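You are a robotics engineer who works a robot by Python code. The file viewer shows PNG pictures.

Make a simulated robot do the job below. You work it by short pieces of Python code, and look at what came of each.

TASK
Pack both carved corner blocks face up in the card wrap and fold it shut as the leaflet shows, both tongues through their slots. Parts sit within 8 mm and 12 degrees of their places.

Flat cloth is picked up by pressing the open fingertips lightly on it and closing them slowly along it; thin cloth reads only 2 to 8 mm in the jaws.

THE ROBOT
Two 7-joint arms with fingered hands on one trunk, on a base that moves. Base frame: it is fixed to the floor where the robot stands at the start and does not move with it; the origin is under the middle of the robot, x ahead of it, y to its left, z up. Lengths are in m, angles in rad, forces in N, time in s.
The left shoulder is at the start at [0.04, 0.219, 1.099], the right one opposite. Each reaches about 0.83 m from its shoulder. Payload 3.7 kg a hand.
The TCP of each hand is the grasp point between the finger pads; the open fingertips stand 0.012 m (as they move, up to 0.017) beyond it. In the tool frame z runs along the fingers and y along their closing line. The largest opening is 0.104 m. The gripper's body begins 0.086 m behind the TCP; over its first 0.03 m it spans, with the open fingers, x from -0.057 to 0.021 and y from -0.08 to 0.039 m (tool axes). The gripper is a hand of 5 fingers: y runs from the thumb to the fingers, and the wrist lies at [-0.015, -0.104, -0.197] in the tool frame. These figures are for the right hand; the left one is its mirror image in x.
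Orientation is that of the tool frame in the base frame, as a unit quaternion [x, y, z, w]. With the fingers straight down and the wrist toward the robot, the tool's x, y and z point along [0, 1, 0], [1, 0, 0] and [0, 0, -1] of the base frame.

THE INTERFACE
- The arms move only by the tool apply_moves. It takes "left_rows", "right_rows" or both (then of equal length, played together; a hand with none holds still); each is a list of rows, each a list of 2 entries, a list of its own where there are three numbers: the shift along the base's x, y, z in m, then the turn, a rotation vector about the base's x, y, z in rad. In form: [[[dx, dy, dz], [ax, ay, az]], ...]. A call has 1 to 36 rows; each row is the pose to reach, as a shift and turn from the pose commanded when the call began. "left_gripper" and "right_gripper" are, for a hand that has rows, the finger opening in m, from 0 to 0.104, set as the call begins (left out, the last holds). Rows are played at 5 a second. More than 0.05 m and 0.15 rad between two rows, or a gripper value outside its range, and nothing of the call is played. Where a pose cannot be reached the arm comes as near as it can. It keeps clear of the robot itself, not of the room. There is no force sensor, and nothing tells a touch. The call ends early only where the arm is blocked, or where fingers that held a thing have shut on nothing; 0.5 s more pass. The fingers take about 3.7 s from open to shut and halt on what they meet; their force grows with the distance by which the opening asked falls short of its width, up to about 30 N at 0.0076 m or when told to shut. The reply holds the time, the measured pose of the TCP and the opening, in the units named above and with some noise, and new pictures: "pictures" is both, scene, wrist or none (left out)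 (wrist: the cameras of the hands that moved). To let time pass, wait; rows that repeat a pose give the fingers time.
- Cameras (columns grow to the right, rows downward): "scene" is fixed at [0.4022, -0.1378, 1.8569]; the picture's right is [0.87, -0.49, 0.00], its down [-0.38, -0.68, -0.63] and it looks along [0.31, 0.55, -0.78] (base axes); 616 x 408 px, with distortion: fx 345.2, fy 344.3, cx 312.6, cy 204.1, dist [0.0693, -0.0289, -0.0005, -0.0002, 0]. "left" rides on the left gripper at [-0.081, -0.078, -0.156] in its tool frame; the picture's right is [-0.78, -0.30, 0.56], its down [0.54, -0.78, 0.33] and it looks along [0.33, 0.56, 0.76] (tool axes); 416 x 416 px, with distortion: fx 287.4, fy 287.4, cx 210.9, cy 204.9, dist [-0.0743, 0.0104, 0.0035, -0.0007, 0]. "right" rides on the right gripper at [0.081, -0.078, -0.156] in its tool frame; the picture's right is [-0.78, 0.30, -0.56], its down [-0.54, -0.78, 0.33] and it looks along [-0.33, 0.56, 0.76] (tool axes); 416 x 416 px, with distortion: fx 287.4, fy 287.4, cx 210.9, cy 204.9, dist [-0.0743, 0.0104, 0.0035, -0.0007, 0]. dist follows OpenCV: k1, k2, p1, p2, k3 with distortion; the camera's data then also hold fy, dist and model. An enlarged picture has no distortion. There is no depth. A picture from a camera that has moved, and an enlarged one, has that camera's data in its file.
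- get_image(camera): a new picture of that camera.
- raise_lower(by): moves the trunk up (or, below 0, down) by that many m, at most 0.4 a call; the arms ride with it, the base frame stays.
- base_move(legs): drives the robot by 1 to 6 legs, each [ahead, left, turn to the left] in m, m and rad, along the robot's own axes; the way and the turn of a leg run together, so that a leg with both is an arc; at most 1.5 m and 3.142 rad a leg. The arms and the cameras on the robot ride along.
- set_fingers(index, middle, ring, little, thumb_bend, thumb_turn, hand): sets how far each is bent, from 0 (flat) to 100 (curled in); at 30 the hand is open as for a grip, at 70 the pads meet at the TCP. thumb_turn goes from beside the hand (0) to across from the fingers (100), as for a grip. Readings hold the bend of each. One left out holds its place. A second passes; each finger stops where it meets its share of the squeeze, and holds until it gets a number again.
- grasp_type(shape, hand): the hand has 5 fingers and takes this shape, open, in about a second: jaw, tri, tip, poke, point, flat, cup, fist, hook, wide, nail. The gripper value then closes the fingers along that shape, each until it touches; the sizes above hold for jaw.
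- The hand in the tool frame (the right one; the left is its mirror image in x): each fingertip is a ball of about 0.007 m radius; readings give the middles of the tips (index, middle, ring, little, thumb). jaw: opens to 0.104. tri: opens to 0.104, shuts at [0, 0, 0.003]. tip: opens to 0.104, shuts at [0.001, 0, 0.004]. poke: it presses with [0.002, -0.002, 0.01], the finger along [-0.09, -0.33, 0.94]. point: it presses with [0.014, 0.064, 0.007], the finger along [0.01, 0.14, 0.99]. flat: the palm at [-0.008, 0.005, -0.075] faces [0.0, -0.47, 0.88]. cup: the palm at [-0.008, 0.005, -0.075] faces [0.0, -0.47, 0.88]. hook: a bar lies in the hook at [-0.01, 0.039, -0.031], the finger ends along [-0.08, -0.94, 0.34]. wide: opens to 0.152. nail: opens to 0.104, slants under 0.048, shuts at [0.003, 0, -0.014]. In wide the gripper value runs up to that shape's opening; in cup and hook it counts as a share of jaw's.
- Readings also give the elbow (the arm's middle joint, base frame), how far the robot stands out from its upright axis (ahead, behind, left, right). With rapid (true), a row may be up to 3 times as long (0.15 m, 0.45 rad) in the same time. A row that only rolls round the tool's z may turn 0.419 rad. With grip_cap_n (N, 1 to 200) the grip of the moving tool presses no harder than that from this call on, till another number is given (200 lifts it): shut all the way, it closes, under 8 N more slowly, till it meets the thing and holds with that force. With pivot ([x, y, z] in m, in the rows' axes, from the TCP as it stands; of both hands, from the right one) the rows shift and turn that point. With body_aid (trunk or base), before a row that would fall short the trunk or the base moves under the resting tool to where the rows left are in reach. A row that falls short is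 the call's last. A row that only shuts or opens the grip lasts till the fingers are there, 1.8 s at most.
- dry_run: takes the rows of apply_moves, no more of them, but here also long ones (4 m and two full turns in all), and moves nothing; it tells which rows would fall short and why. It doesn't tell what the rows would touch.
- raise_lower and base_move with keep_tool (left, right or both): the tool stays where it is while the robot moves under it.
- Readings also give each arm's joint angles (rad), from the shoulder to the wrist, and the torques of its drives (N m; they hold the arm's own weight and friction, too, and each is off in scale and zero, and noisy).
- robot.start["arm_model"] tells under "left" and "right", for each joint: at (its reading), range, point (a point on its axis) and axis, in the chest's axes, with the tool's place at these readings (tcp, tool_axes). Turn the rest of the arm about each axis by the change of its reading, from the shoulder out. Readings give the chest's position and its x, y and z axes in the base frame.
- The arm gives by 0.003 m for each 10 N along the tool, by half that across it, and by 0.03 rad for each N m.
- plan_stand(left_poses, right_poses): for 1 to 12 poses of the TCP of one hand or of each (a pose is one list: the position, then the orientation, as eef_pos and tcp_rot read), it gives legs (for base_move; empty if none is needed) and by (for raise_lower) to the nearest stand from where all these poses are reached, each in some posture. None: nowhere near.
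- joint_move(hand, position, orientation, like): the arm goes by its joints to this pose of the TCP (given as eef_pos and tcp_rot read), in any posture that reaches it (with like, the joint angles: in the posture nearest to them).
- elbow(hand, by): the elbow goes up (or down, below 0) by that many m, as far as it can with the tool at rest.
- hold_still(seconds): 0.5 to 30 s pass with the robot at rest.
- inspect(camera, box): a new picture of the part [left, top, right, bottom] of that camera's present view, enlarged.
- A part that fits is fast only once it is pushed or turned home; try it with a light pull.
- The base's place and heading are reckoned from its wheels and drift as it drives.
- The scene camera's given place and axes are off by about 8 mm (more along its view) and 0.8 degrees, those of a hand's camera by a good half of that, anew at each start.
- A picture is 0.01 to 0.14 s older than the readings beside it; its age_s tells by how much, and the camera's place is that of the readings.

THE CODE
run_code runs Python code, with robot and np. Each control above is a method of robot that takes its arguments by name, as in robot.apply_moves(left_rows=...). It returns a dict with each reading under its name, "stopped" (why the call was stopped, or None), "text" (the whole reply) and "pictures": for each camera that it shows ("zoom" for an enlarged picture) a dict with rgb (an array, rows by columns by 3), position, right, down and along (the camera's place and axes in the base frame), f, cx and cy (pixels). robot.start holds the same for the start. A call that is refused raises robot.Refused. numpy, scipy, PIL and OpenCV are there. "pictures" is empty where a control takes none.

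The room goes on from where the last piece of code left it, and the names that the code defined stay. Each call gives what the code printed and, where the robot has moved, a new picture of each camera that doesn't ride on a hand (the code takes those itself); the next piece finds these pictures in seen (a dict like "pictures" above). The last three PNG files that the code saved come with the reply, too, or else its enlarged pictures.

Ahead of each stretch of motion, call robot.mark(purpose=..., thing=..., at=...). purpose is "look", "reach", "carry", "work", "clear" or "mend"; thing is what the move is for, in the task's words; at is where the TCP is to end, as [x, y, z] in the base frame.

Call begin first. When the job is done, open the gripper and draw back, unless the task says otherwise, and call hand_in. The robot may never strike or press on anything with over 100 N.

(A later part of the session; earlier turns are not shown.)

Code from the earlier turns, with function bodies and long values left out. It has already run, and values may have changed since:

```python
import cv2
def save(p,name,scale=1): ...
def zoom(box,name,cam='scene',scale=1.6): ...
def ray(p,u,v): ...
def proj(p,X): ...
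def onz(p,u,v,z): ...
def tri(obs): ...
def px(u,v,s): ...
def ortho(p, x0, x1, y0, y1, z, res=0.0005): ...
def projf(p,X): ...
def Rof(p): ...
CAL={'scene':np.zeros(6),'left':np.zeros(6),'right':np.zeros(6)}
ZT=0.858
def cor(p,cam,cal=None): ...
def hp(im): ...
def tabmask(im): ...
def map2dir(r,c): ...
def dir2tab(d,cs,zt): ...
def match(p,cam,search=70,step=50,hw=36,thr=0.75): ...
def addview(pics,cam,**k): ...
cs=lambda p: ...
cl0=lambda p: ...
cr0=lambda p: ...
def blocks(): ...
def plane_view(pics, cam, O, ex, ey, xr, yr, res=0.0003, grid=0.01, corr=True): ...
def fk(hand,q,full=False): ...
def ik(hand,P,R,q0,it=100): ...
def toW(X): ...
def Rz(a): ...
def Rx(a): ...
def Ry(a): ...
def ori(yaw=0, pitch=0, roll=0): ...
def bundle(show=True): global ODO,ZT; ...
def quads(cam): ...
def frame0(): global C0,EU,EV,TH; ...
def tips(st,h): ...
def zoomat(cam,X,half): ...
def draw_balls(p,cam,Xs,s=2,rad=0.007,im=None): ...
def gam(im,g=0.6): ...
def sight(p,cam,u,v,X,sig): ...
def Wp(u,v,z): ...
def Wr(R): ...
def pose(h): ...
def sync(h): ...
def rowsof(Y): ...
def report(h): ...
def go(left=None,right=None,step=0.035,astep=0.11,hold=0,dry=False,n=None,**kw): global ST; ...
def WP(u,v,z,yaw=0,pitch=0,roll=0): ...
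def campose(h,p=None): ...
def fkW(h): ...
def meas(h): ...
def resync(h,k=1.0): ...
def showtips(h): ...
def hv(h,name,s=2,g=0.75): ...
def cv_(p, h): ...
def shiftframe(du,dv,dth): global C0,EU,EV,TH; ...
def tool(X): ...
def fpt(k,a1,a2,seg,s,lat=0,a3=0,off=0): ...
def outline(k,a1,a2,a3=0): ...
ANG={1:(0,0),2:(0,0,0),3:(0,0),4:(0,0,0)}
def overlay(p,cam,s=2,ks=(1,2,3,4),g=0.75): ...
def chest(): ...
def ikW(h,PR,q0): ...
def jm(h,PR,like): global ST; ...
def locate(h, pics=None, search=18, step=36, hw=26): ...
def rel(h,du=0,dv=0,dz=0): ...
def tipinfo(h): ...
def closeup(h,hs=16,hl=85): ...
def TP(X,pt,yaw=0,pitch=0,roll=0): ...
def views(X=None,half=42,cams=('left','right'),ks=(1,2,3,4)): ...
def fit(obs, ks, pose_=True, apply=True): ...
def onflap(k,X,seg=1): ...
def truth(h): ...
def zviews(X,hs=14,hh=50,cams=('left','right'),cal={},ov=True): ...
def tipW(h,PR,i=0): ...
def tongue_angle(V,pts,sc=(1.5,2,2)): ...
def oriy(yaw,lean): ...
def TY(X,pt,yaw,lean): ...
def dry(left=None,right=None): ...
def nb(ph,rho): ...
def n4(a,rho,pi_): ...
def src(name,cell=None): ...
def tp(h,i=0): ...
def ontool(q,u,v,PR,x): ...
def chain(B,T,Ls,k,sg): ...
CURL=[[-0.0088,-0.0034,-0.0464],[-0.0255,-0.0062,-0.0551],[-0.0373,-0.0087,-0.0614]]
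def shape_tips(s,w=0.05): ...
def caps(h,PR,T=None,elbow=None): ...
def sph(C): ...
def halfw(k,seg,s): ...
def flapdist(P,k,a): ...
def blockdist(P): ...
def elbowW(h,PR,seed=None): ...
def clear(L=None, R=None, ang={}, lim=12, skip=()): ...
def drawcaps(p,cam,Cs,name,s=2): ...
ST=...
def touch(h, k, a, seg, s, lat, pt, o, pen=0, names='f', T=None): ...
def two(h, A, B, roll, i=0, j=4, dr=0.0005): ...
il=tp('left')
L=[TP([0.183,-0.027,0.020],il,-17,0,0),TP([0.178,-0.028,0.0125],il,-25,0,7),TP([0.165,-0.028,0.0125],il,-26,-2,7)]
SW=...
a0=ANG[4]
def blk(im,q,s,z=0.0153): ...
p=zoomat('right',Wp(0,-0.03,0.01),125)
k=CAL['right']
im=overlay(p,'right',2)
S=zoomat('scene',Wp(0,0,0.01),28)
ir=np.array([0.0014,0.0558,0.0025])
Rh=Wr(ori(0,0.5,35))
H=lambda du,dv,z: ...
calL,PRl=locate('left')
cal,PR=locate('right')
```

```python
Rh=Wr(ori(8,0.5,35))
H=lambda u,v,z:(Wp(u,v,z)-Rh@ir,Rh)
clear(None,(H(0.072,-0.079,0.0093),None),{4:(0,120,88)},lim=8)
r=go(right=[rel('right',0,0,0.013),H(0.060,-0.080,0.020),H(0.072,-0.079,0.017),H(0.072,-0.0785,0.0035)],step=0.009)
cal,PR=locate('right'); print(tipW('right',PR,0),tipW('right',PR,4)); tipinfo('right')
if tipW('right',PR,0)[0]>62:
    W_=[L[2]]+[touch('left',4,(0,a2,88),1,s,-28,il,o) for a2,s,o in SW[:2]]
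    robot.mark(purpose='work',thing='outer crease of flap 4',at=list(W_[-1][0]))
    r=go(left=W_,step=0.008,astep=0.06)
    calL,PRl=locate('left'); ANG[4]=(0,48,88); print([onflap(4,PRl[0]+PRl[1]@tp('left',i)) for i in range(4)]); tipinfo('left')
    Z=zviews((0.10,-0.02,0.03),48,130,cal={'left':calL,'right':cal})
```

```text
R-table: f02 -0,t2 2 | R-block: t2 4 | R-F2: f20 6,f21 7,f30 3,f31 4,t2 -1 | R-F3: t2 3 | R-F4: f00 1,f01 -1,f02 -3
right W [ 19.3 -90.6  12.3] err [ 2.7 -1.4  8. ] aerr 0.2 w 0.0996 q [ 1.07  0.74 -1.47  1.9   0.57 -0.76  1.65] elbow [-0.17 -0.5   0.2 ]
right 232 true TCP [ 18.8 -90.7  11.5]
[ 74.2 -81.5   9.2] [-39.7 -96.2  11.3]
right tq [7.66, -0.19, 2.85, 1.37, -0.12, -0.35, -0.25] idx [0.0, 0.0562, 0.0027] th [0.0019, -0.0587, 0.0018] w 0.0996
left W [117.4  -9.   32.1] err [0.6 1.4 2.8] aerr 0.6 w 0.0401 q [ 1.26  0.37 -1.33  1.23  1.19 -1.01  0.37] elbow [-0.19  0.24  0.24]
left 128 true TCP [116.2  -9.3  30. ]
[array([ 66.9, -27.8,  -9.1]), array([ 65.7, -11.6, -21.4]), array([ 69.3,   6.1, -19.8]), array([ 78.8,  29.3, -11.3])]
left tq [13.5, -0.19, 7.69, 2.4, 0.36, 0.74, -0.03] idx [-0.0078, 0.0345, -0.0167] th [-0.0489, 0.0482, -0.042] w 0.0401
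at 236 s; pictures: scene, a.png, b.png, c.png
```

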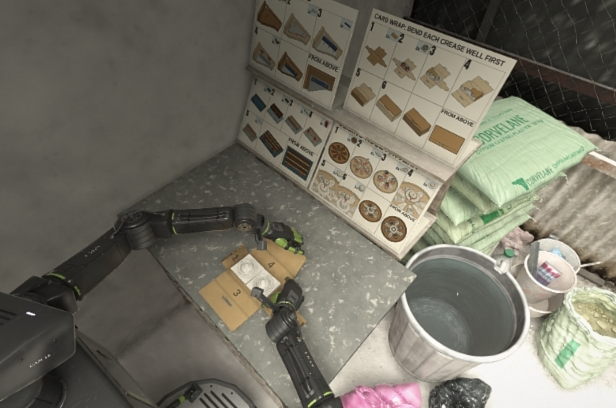

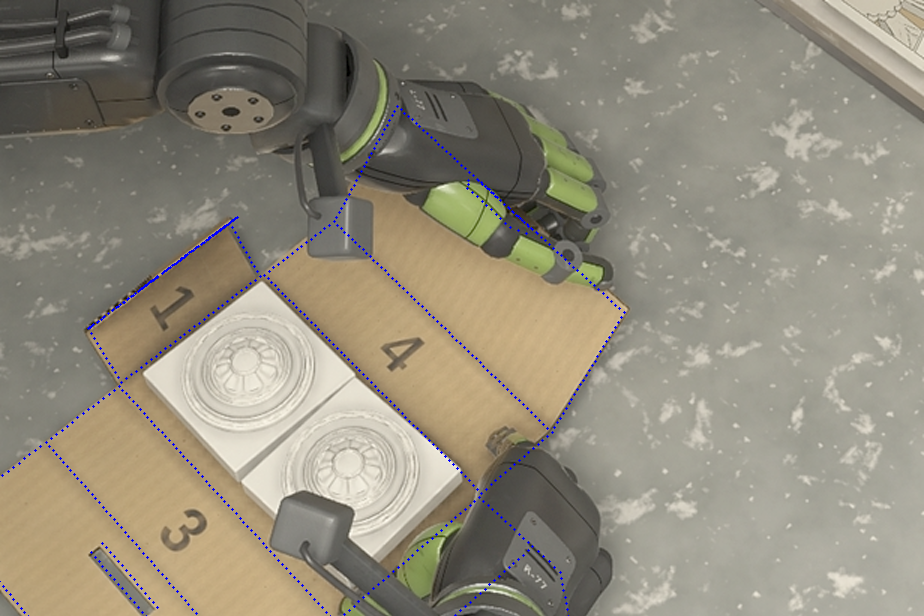

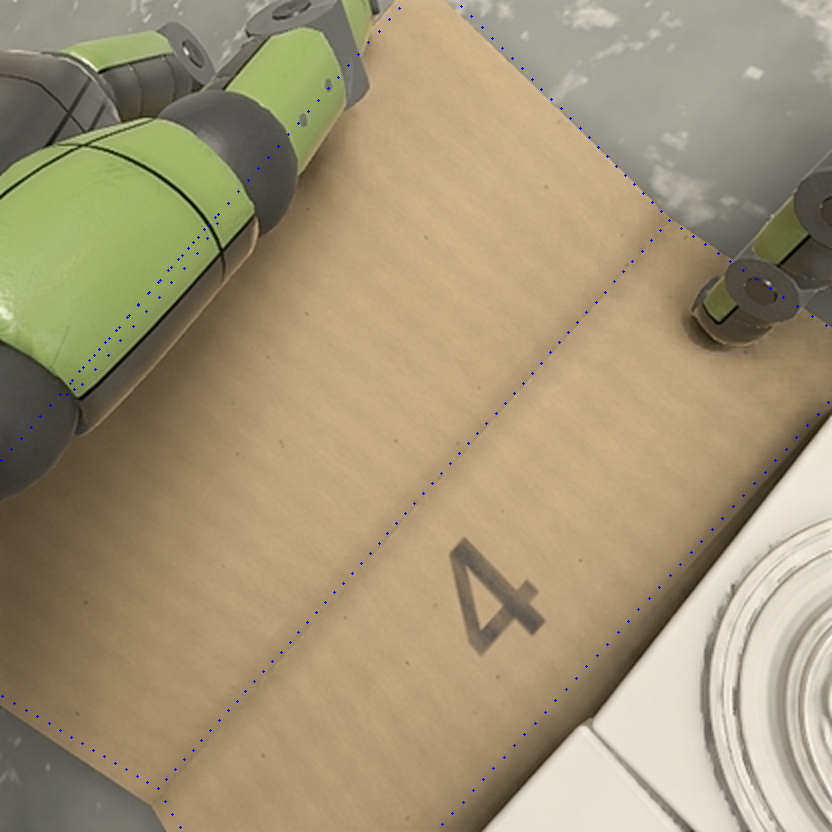

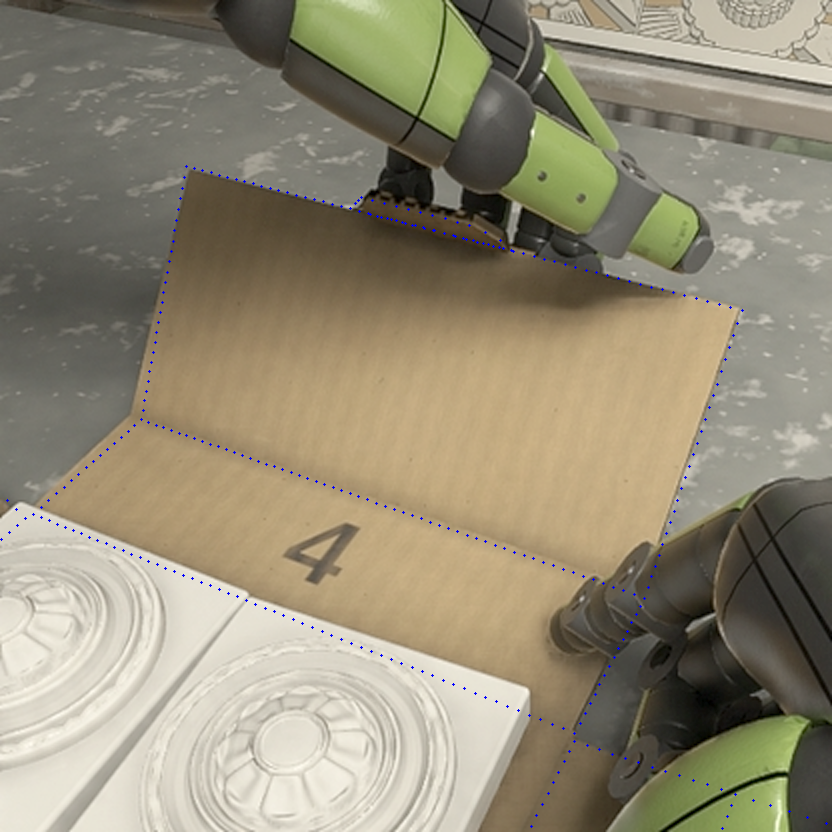

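```python
SW2=[(70,64,(-15,-5,-10)),(90,61,(-11,-6,-10)),(103,57,(-10,-8,-9)),(113,51,(-9,-10,-8))]
W_=[touch('left',4,(0,a2,88),1,s,-30,il,o) for a2,s,o in SW2]
for (a2,s,o),P in zip(SW2,W_): clear((P,None),(PR,None),{4:(0,a2,88),2:(-20,0,90)},lim=5)
r=go(left=W_,step=0.011,astep=0.06)
calL,PRl=locate('left'); ANG[4]=(0,111,88); print([onflap(4,PRl[0]+PRl[1]@tp('left',i)) for i in range(4)]); tipinfo('left'); tipinfo('right')
Z=zviews((0.07,-0.02,0.03),48,130,cal={'left':calL,'right':cal})
```

```text
L-F4: f02 0,f32 1 | R-table: f02 2,t2 2 | R-F2: t2 2 | R-F4: f02 -1 | hands t1/f00 59
L-F4: f02 1,f22 4,f32 -0 | R-table: f02 2,t2 2 | R-F2: t2 2 | R-F4: f02 -1 | hands cam/cam 49
L-F4: f02 -0,f12 2,f22 1,f32 0,t1 4,t2 5 | R-table: f02 2,t2 2 | R-F2: t2 2 | R-F4: f02 -1 | hands cam/cam 40
L-F4: f02 0,f12 0,f22 -0,f32 2,t1 5 | R-table: f02 2,t2 2 | R-F2: t2 2 | R-F4: f00 3,f01 0,f02 -1 | hands t2/f00 33
left W [ 50.6 -18.1  41.6] err [2.  1.  2.6] aerr 0.2 w 0.0396 q [ 1.25  0.46 -1.35  1.57  1.04 -1.22  0.84] elbow [-0.2   0.26  0.23]
left 203 true TCP [ 49.  -18.6  41.2]
[array([ 53.4, -30. ,  -6.2]), array([ 42. , -12.7,  -8.2]), array([46.6,  4.8, -7.8]), array([60.5, 27.4, -9.2])]
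left tq [10.54, 0.15, 6.1, 2.52, 0.32, -0.18, 0.03] idx [-0.0077, 0.0324, -0.017] th [-0.0489, 0.0482, -0.042] w 0.0396
right tq [7.8, 0.18, 2.14, 0.83, -0.15, -0.6, -0.29] idx [0.0006, 0.0517, 0.0048] th [0.0033, -0.057, 0.0018] w 0.0939
at 239 s; pictures: scene, a.png, b.png, c.png
```

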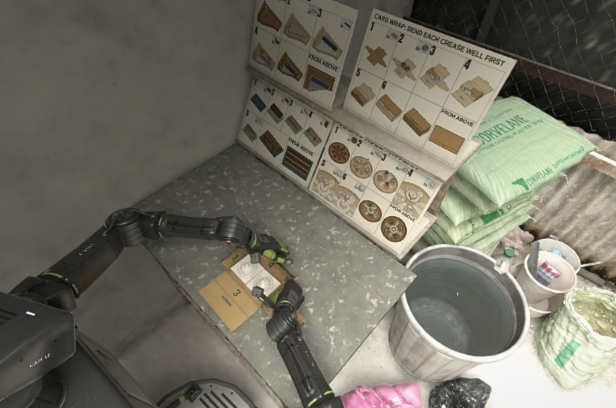

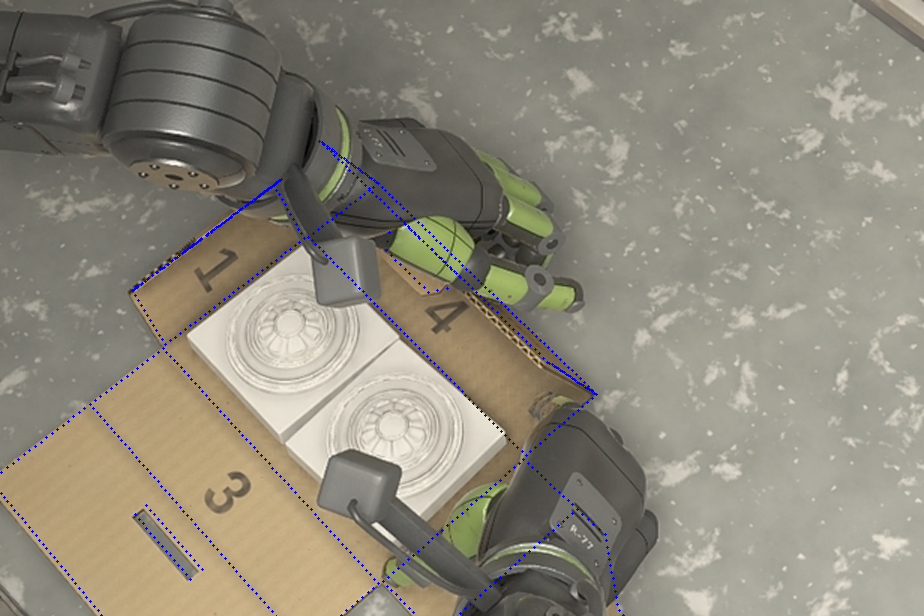

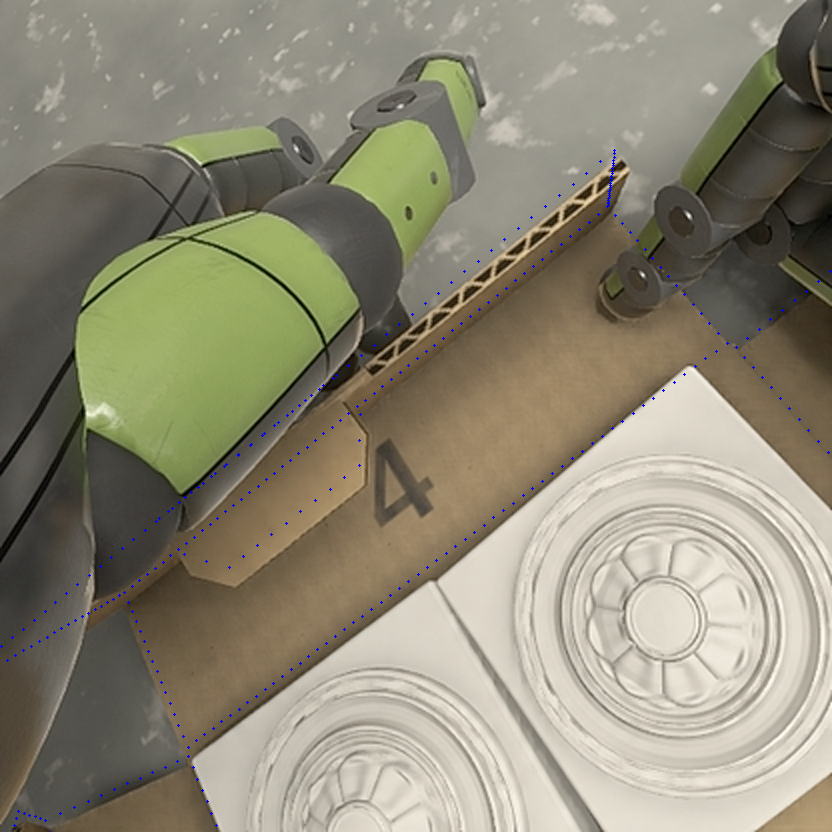

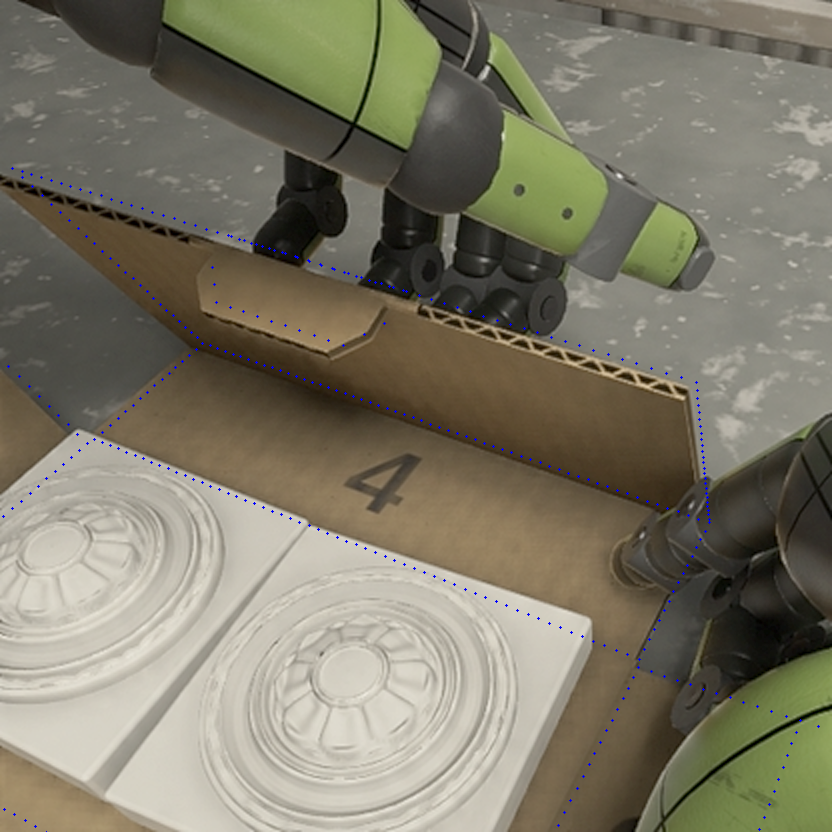

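```python
SW3=[(119,47,(-9,-11,-8)),(125,44,(-8,-12,-8)),(129,42,(-8,-13,-8)),(134,40,(-8,-14,-8))]
W_=[touch('left',4,(0,a2,88),1,s,-30,il,o) for a2,s,o in SW3]
Rr=[H(0.069,-0.079,0.013),H(0.055,-0.074,0.0125),H(0.0465,-0.074,0.0125),H(0.052,-0.112,0.030)]
for (a2,s,o),P,Q in zip(SW3,W_,Rr): clear((P,None),(Q,None),{4:(0,a2,88)},lim=5)
r=go(left=W_[:3],right=Rr[:3],step=0.006,astep=0.06)
r=go(left=W_[3:],right=[H(0.050,-0.085,0.015),Rr[3]],step=0.015,astep=0.06)
calL,PRl=locate('left'); cal,PR=locate('right'); ANG[4]=(0,133,88); print([onflap(4,PRl[0]+PRl[1]@tp('left',i)) for i in range(4)]); tipinfo('left'); tipinfo('right')
Z=zviews((0.05,-0.02,0.03),48,130,cal={'left':calL,'right':cal})
```

```text
L-F4: f02 -0,f12 0,f22 1,f32 4 | R-table: f02 4 | R-block: t2 5 | R-F2: t2 3 | R-F4: f00 2,f01 -1,f02 1 | hands t2/f00 30
L-F4: f02 1,f12 -0,f22 1 | R-table: f02 3 | R-block: f02 5 | R-F3: t2 3 | R-F4: f00 -0,f01 1,f02 1 | hands t2/f00 33
L-F4: f02 2,f12 -0,f22 1 | R-table: f02 3 | R-block: f01 4,f02 -4 | R-F3: t2 3 | R-F4: f00 2,f01 2,f02 2 | hands t1/f00 36
L-F4: f02 3,f12 0,f22 2 | hands t2/f01 51
left W [ 42.6 -18.1  32.9] err [-0.5  0.7  2.4] aerr 0.2 w 0.0397 q [ 1.25  0.45 -1.35  1.54  1.07 -1.25  0.84] elbow [-0.2   0.26  0.23]
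right W [ -8.7 -82.5  15.7] err [-0.6  1.5  2.4] aerr 0.4 w 0.0939 q [ 1.03  0.74 -1.45  2.01  0.49 -0.85  1.71] elbow [-0.17 -0.5   0.2 ]
left W [ 42.2 -18.3  31.2] err [0.4 0.6 2.6] aerr 0.1 w 0.0397 q [ 1.25  0.44 -1.35  1.53  1.09 -1.25  0.83] elbow [-0.2   0.25  0.23]
right W [  -1.8 -122.4   31.4] err [ 1.2 -0.1  0.6] aerr 0.3 w 0.096 q [ 1.08  0.87 -1.46  2.05  0.59 -0.78  1.66] elbow [-0.19 -0.53  0.22]
left 210 true TCP [ 41.5 -18.8  31.2]
right 243 true TCP [  -2.7 -123.5   30.2]
[array([ 42.6, -30.2, -11.9]), array([ 31.6, -12.5,  -9.2]), array([ 36.1,   4.9, -10.8]), array([ 49.7,  26.6, -18.1])]
left tq [10.58, 0.45, 6.39, 1.87, 0.07, 0.31, -0.02] idx [-0.008, 0.0321, -0.0166] th [-0.0491, 0.0485, -0.042] w 0.0397
right tq [12.16, 0.68, 7.1, 1.82, -0.46, 0.59, -0.03] idx [0.0001, 0.0551, 0.0021] th [0.0003, -0.0572, 0.0031] w 0.096
at 242 s; pictures: scene, a.png, b.png, c.png
```

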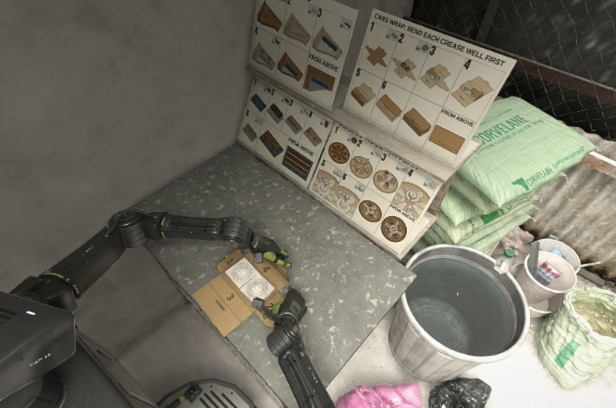

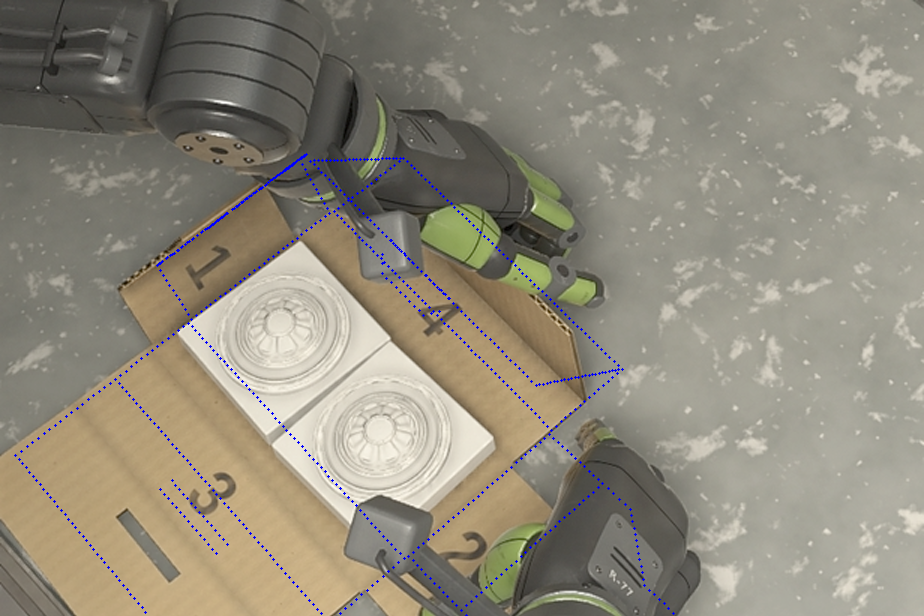

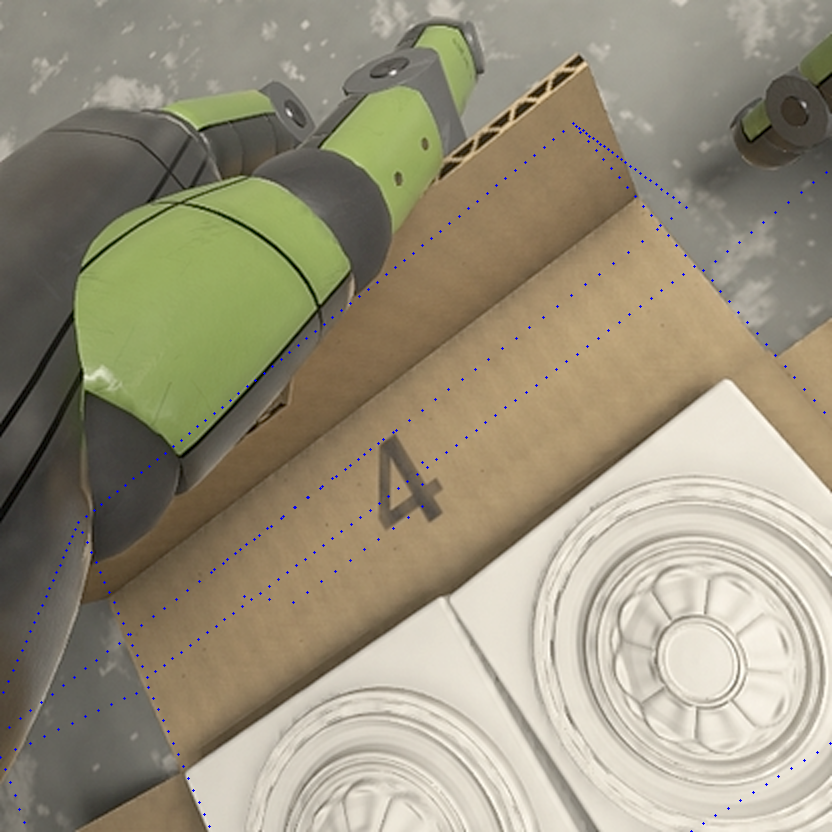

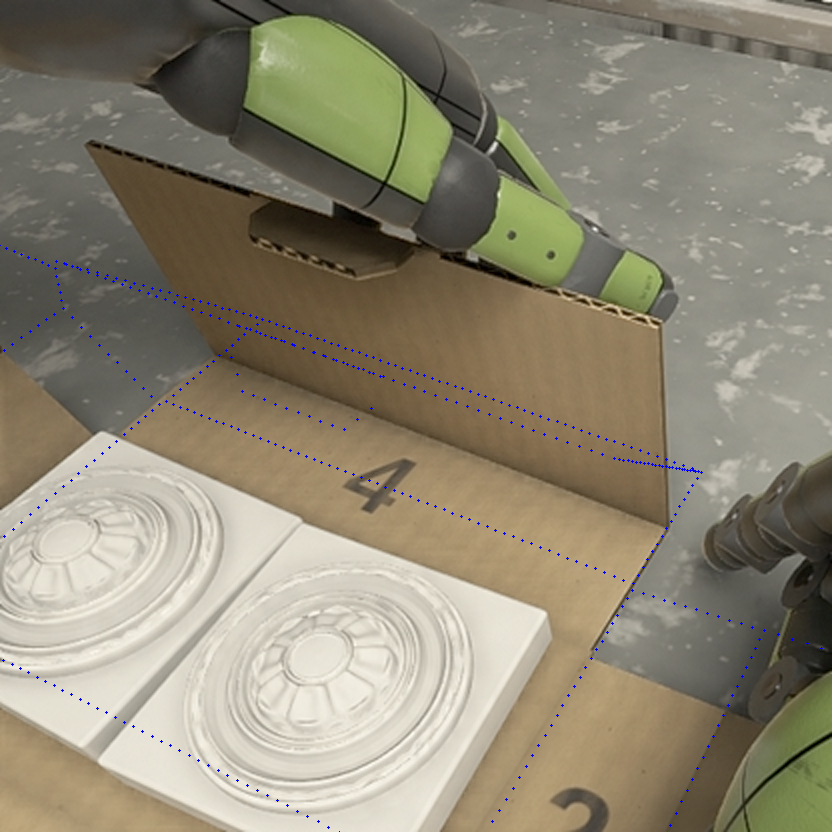

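```python
qs=cor(Z['scene'],'scene'); ql=cor(Z['left'],'left',calL); qr=cor(Z['right'],'right',cal)
ANG[4]=(0,100,88)
x=fit([(qs,1.5,569,324,4,1,77.2,-88.4,0),(qr,2,662,324,4,1,77.2,-88.4,0),(qr,2,88,143,4,1,77.2,88.4,0),(ql,2,584,58,4,1,77.2,-88.4,0),(qr,2,217,355,4,1,1.1,88.4,1.1),(qr,2,668,528,4,1,1.1,-88.4,1.1),(ql,2,637,196,4,1,1.1,-88.4,1.1),(qs,1.5,126,509,3,1,11.5,-23,1.1),(qs,1.5,179,575,3,1,11.5,23,1.1),(ql,2,776,357,4,0,-1,-88.4,1.1),(qs,1.5,151,345,3,0,0,-88.4,1.1),(qr,2,352,275,4,2,16,-16.5,0)],[4])
print([onflap(4,PRl[0]+PRl[1]@tp('left',i)) for i in range(4)]); print(tipW('right',PR,0),tipW('right',PR,4))
for nm,(u,v) in [('R far right',(549,611)),('R far left',(303,524)),('R near left',(99,762)),('L far right',(302,519)),('L far left',(104,431)),('L near right',(82,748))]: print(nm,(toW(onz(qr,*px(u,v,2),ZT+0.0153))*1000).round(1))
S=zoomat('scene',Wp(-0.06,-0.02,0.0),58); save(blk(overlay(S,'scene',2),cor(S,'scene'),2),'a.png')
```

```text
shift [-24.59   1.24  -0.93] {4: [1.7, 90.7, 89.0]} res mm [4.3 0.7 0.8 0.6 1.4 1.  0.3 0.8 1.  1.5 1.7 1.4]
frame [0.4676 0.3809 0.8385] 12.62639771053117
[array([ 37.6, -29.8,  -6.4]), array([ 27.5, -12. , -11.1]), array([32. ,  5.4, -9.1]), array([47. , 26.9, -5.6])]
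[  78.2 -114.8   28.4] [ -33.  -130.9   27.9]
R far right [ 47.4 -77.8  15.3]
R far left [42.1 -0.5 15.3]
R near left [-35.2  -5.3  15.3]
L far right [43.4  1.  15.3]
L far left [44.2 78.1 15.3]
L near right [-34.4   1.1  15.3]
at 242 s; pictures: a.png
```

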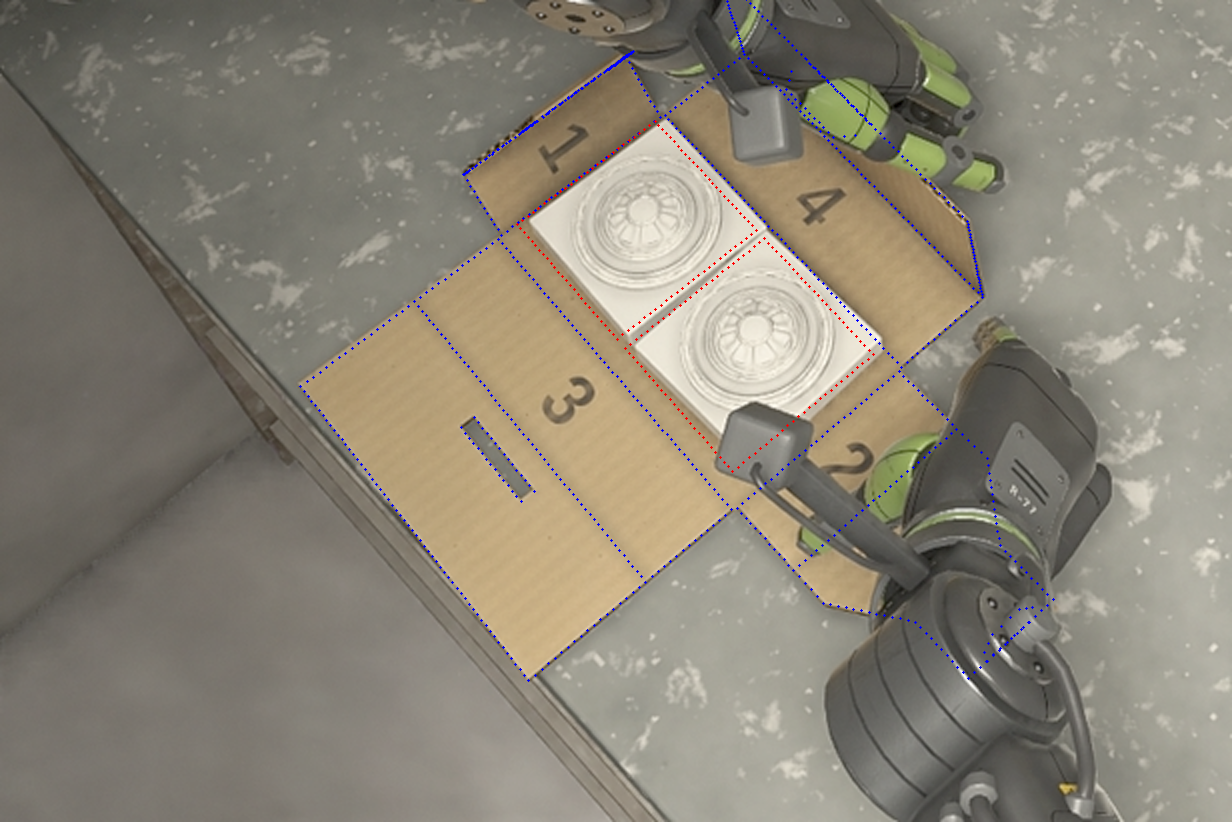

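```python
Rh=Wr(ori(-9,0.5,33))
clear(None,(H(0.036,-0.096,0.0093),None),{4:(0,152,88),2:(0,0,90)},lim=8)
Rr=[H(0.055,-0.105,0.026),H(0.037,-0.096,0.017),H(0.036,-0.095,0.003)]
dry(right=Rr)
robot.mark(purpose='mend',thing='right edge of the card wrap',at=list(Rr[-1][0]))
r=go(right=Rr,step=0.011)
cal,PR=locate('right'); print(tipW('right',PR,0),tipW('right',PR,4)); tipinfo('right')
SW3=[(105,40,(-9,-12,-8)),(120,39,(-8,-13,-8)),(136,38,(-8,-14,-8)),(149,37,(-7,-16,-8))]
W_=[touch('left',4,(0,a2,88),1,s,-30,il,o) for a2,s,o in SW3]
for (a2,s,o),P in zip(SW3,W_): clear((P,None),(PR,None),{4:(0,a2,88),2:(-20,0,90)},lim=5)
```

```text
R-table: f02 2,t2 -1 | R-F2: f02 -0 | R-F3: t2 -3
every row is in reach
right W [-19.2 -91.   12.5] err [ 0.8 -2.3  8.6] aerr 0.6 w 0.0952 q [ 0.92  0.66 -1.45  2.18  0.21 -1.3   2.07] elbow [-0.15 -0.49  0.16]
right 241 true TCP [-19.1 -91.2  11.6]
[ 35.6 -96.8   9.4] [-75.7 -80.2  11.4]
right tq [6.26, 0.6, 1.29, 0.5, 0.6, -0.14, -0.41] idx [0.0014, 0.0549, 0.0032] th [0.0015, -0.0576, 0.0016] w 0.0952
L-F4: f02 -0,f12 3,f22 3,f32 4,t0 0,t1 -2 | R-table: f02 2,t2 3 | R-F2: f02 2 | R-F3: t2 1 | hands cam/cam 66
L-F4: f02 0,f12 0,f22 1 | R-table: f02 2,t2 3 | R-F2: f02 2 | R-F3: t2 1 | hands cam/cam 59
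L-F4: f02 3,f12 0,f22 2 | R-table: f02 2,t2 3 | R-F2: f02 2 | R-F3: t2 1 | hands cam/cam 55
L-F4: f12 0,f22 3 | R-table: f02 2,t2 3 | R-F2: f02 2 | R-F3: t2 1 | hands t2/f01 54
at 244 s; pictures: scene, 1143_zoom.png, 1144_zoom.png, 1145_zoom.png
```

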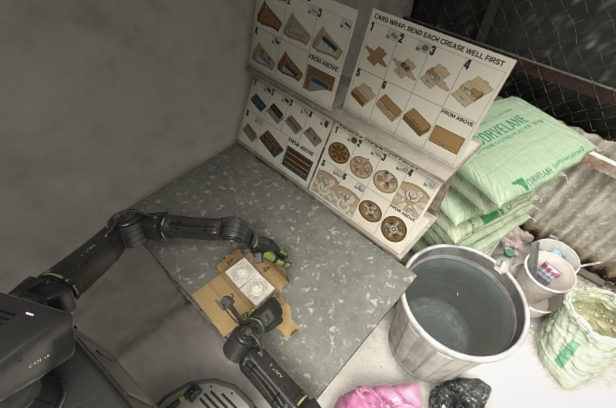

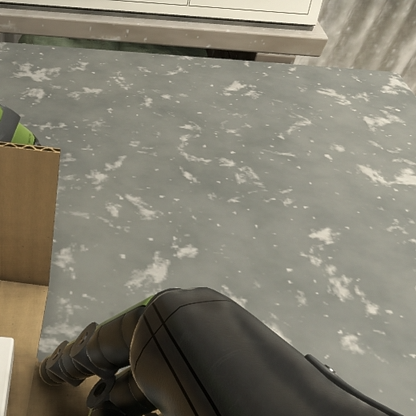

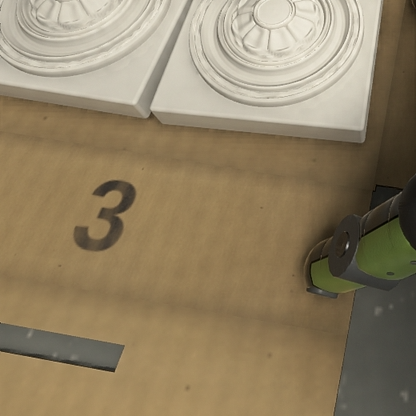

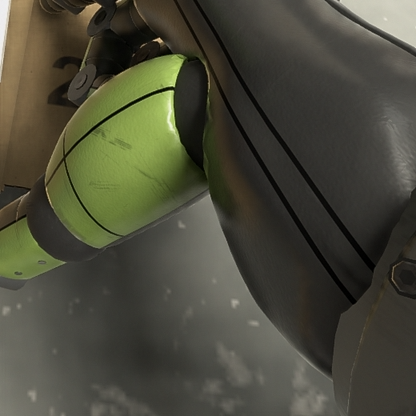

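```python
SW3=[(105,37,(-9,-13,-8)),(120,36,(-8,-13,-7)),(136,35,(-8,-14,-6)),(149,35,(-7,-16,-5))]
W_=[touch('left',4,(0,a2,88),1,s,-30,il,o) for a2,s,o in SW3]
robot.mark(purpose='work',thing='outer crease of flap 4',at=list(W_[-1][0]))
r=go(left=W_,step=0.006,astep=0.06)
calL,PRl=locate('left'); cal,PR=locate('right'); ANG[4]=(0,145,88); print([onflap(4,PRl[0]+PRl[1]@tp('left',i)) for i in range(4)]); tipinfo('left'); tipinfo('right')
Z=zviews((0.04,-0.02,0.02),40,110,cal={'left':calL,'right':cal})
```

```text
left W [ 40.6 -17.   27.5] err [2.5 2.4 4.4] aerr 0.4 w 0.0399 q [ 1.26  0.46 -1.39  1.62  1.06 -1.32  0.9 ] elbow [-0.18  0.26  0.24]
left 195 true TCP [ 40.1 -18.1  27.1]
right 297 true TCP [-19.5 -90.1  12.1]
[array([ 37.1, -30. , -15.4]), array([ 23.8, -14.2, -12.1]), array([ 32.5,   5.7, -14.5]), array([ 42.3,  25.5, -25.4])]
left tq [9.35, -0.93, 5.17, 3.05, 1.46, -0.76, 0.03] idx [-0.0083, 0.032, -0.0166] th [-0.0491, 0.0485, -0.0421] w 0.0399
right tq [6.17, 1.6, 1.04, -0.53, 0.48, -0.5, -0.54] idx [0.0001, 0.0565, 0.0035] th [0.0012, -0.0576, 0.0018] w 0.0926
at 246 s; pictures: scene, a.png, b.png, c.png
```

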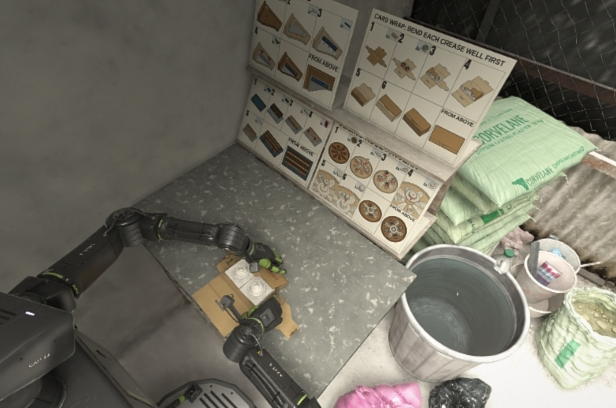

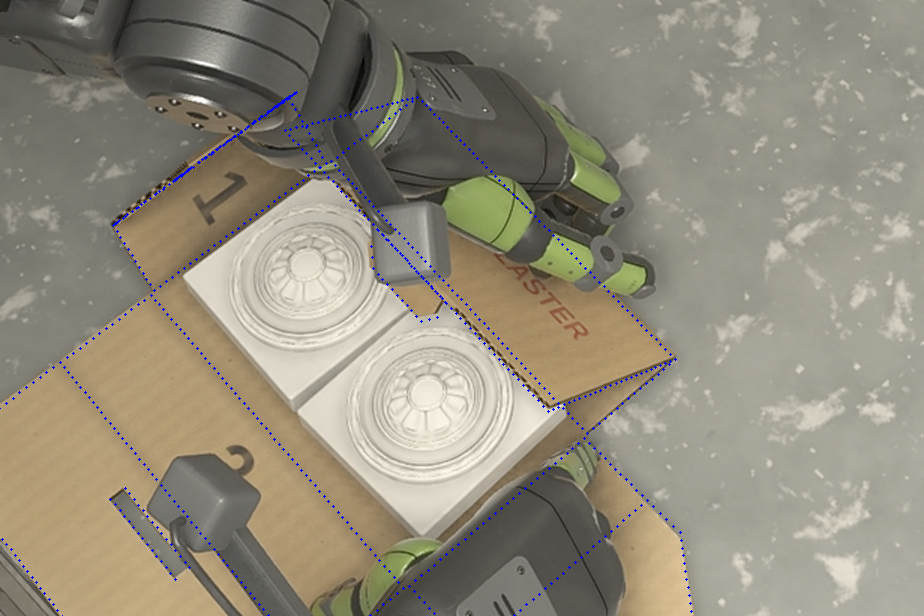

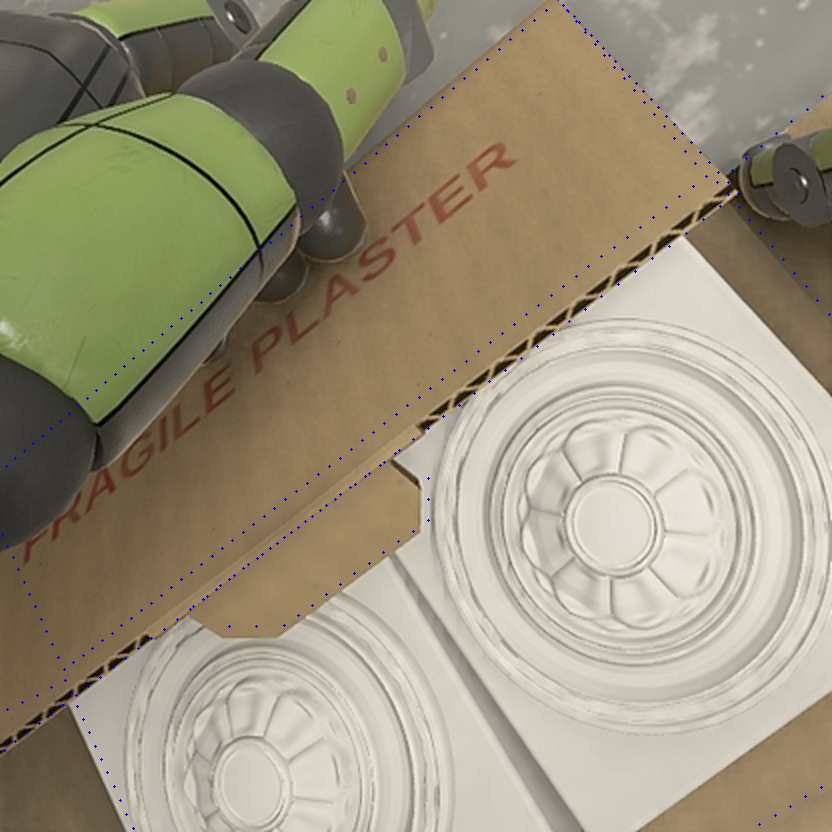

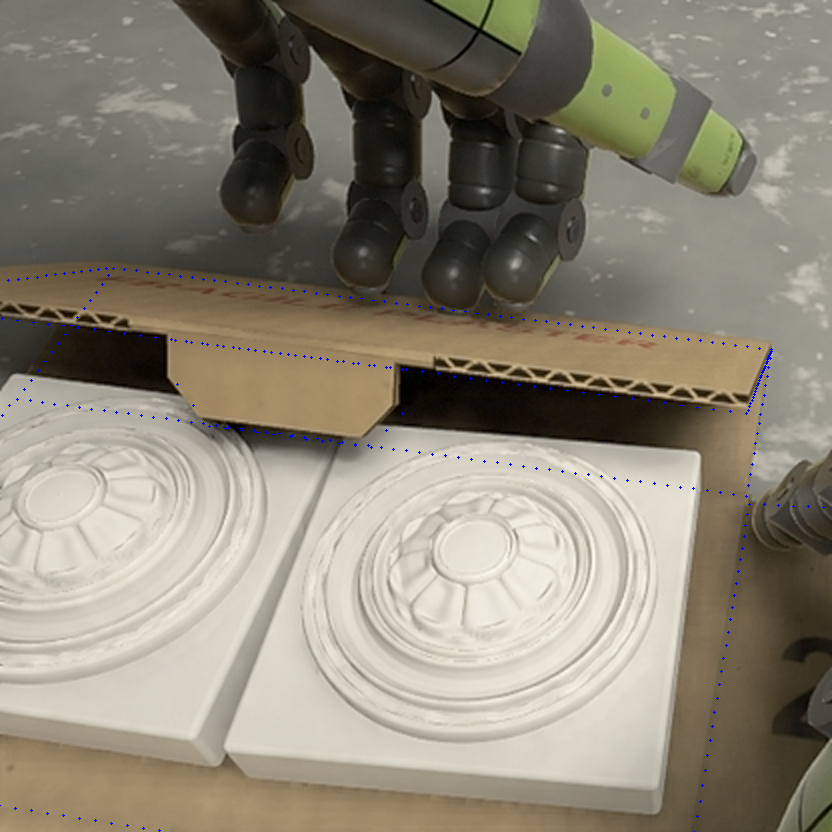

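```python
r=go(left=[rel('left',-0.002,0,-0.0035)],step=0.002)
calL,PRl=locate('left'); tipinfo('left'); ANG[4]=(0,151,88)
Z=zviews((0.04,-0.02,0.02),40,110,cal={'left':calL,'right':cal})
TN=np.array([[0.001,0.029,-0.014]]+CURL+[[0.001,-0.030,-0.0145]]); THl=np.array([-0.001,-0.030,-0.0145])
print(toW(np.array([*ST['robot x, y, heading'][:2],ZT])),ST['stands out'])
W_=[TP([0.03,-0.02,0.16],THl,0,0,0),TP([-0.12,-0.0,0.14],THl,-10,15,-10),TP([-0.195,-0.03,0.03],THl,-15,22,-10),TP([-0.195,-0.03,-0.010],THl,-15,25,-10),TP([-0.17,-0.03,-0.010],THl,-15,25,-10),TP([-0.125,-0.03,0.04],THl,-10,20,-10)]
dry(left=W_)
for P in W_: print(elbowW('left',P))
dry(right=[rel('right',-0.025,0,0)])
```

```text
left W [ 36.4 -17.4  23.8] err [0.5 1.5 4.2] aerr 0.4 w 0.0395 q [ 1.25  0.46 -1.4   1.63  1.06 -1.31  0.9 ] elbow [-0.18  0.26  0.24]
left 191 true TCP [ 35.7 -19.   23.5]
left tq [9.67, 0.05, 5.59, 1.56, 0.34, -0.45, 0.08] idx [-0.0081, 0.0332, -0.0166] th [-0.0491, 0.0485, -0.0421] w 0.0395
[-0.4476 -0.1326  0.    ] [0.585, 0.346, 0.41, 0.462]
left hand would fall short: row 2, 3, 4, 5, 6 (row 2: joint 4 at its end (1 is at the shoulder); short by 0.013 m and 0.035 rad; another posture of the arm reaches the last pose; with body_aid the robot looks for a place from which the rows are in reach)
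(array([-0.173 ,  0.2593,  0.327 ]), array([ 1.5795,  0.4763, -1.517 ,  1.8062,  0.9895, -1.3848,  1.2267]), np.float64(4.0270151554284703e-16))
(array([-0.2748,  0.3499,  0.2472]), array([ 1.1892,  0.8791, -1.3272,  2.5133,  0.5436, -1.3663,  1.4123]), np.float64(0.0199346409956087))
(array([-0.3831,  0.328 ,  0.1201]), array([ 0.4073,  0.8507, -1.3305,  2.5133, -0.293 , -1.2309,  1.2813]), np.float64(0.04317620330765344))
(array([-0.4121,  0.3251,  0.1106]), array([ 0.2706,  0.8568, -1.333 ,  2.4708, -0.5068, -1.0748,  1.3579]), np.float64(4.0328686851304483e-16))
(array([-0.3938,  0.323 ,  0.1116]), array([ 0.346 ,  0.8352, -1.3159,  2.4233, -0.4193, -1.0557,  1.3511]), np.float64(2.8433032703455803e-16))
(array([-0.3195,  0.3141,  0.1333]), array([ 0.6588,  0.7525, -1.306 ,  2.4442, -0.0422, -1.2948,  1.3272]), np.float64(2.514541731791999e-16))
every row is in reach
at 247 s; pictures: scene, a.png, b.png, c.png
```

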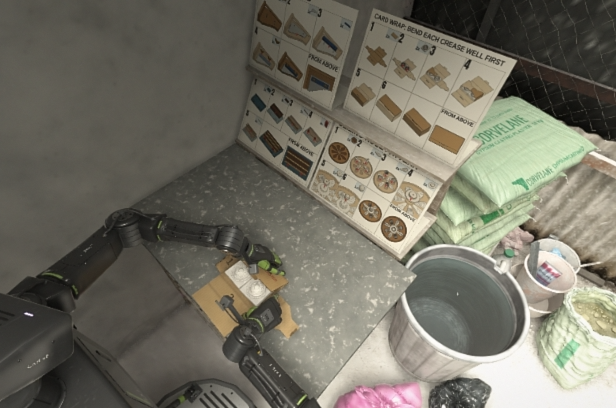

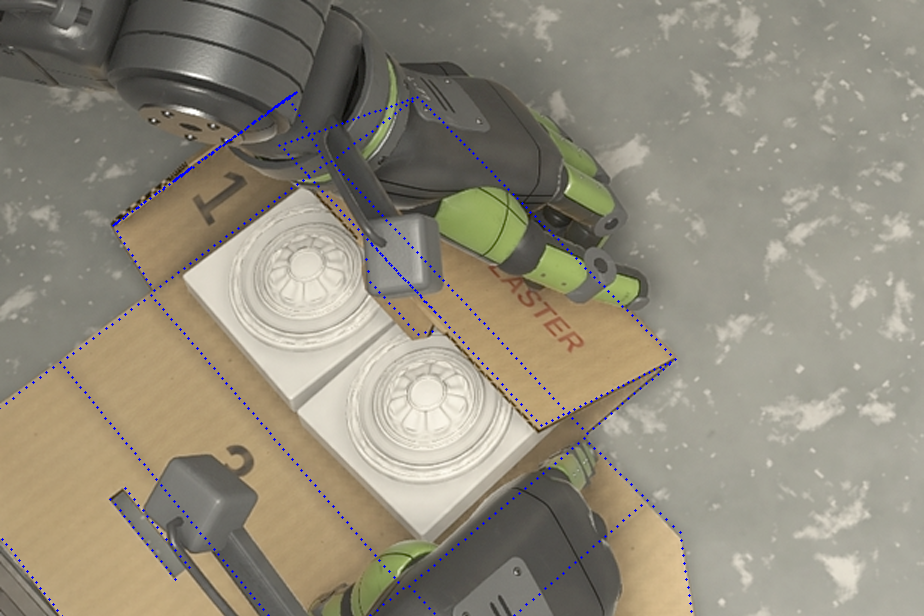

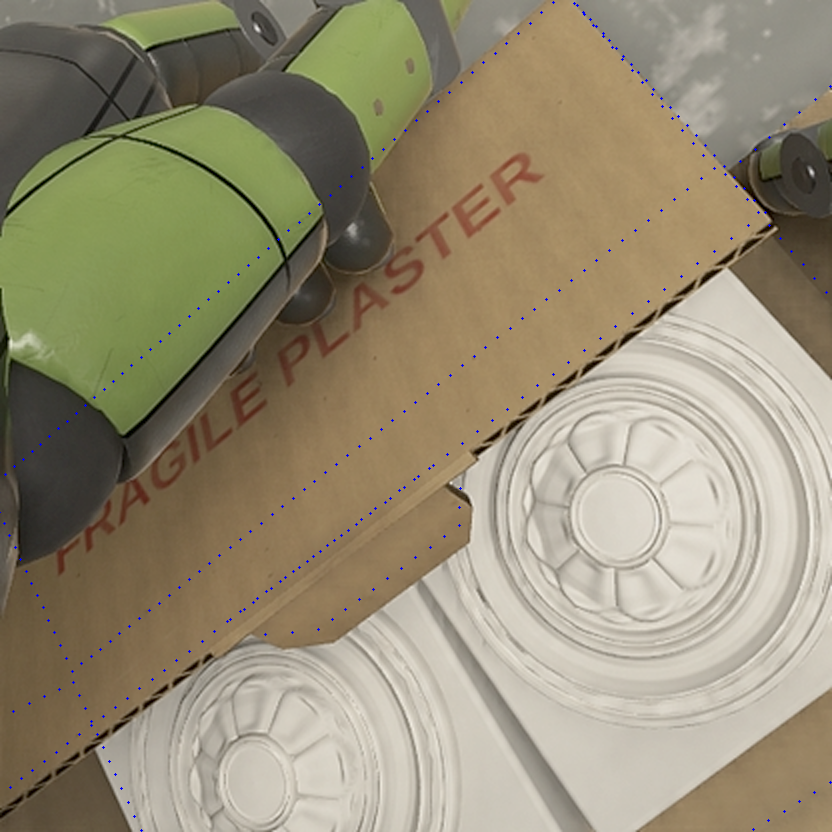

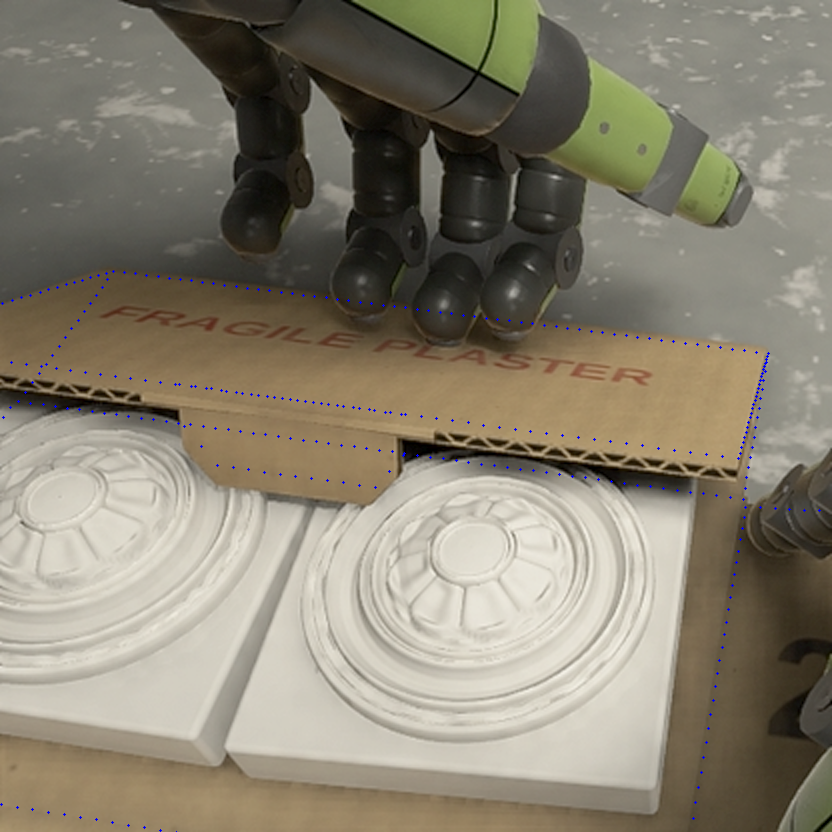

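```python
SW3=[(130,38,(-8,-14,-6)),(105,46,(-9,-13,-8)),(80,55,(-10,-10,-9)),(66,64,(-10,-8,-9))]
W_=[touch('left',4,(0,a2,88),1,s,-30,il,o) for a2,s,o in SW3]+[TP([0.142,-0.025,0.095],il,-10,-8,-8),TP([0.125,-0.02,0.135],il,-10,-8,-8)]
for P in W_[-2:]: clear((P,None),(PR,None),{4:(0,76,88),2:(-20,0,90)},lim=10)
robot.mark(purpose='clear',thing='flap 4',at=list(W_[-1][0]))
r=go(left=W_,step=0.018,astep=0.08)
P=rel('right',-0.027,0,0.001)
robot.mark(purpose='work',thing='card wrap, to reach under flap 3',at=list(P[0]))
r=go(right=[P],step=0.007)
calL,PRl=locate('left'); cal,PR=locate('right'); ANG[4]=(0,76,88); shiftframe(-0.025,0,0); tipinfo('right')
Z=zviews((-0.02,-0.02,0.02),56,170,cal={'left':calL,'right':cal})
```

```text
R-table: f02 2,t2 3 | R-block: f02 9 | R-F2: f02 1 | R-F3: t2 1 | R-F4: f02 8 | hands cam/cam 115
R-table: f02 2,t2 3 | R-block: f02 9 | R-F2: f02 1 | R-F3: t2 1 | R-F4: f02 8 | hands cam/cam 124
left W [ 91.4  -6.4 122.7] err [-0.6  1.8  0.8] aerr 0.2 w 0.0399 q [ 1.4   0.47 -1.29  1.53  1.17 -1.3   0.75] elbow [-0.17  0.26  0.27]
right W [-43.5 -89.1  15.5] err [ 3.1  0.1 10.6] aerr 0.6 w 0.0827 q [ 0.88  0.65 -1.46  2.26  0.15 -1.39  2.1 ] elbow [-0.15 -0.48  0.15]
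left 252 true TCP [ 92.   -7.5 122.6]
right 369 true TCP [-43.9 -89.1  14.8]
frame [0.4432 0.3754 0.8385] 12.62639771053117
right tq [3.01, -0.33, -0.92, 1.98, 1.72, -0.12, -0.57] idx [-0.0002, 0.0489, 0.0049] th [0.0041, -0.0452, 0.0036] w 0.0827
at 255 s; pictures: scene, a.png, b.png, c.png
```

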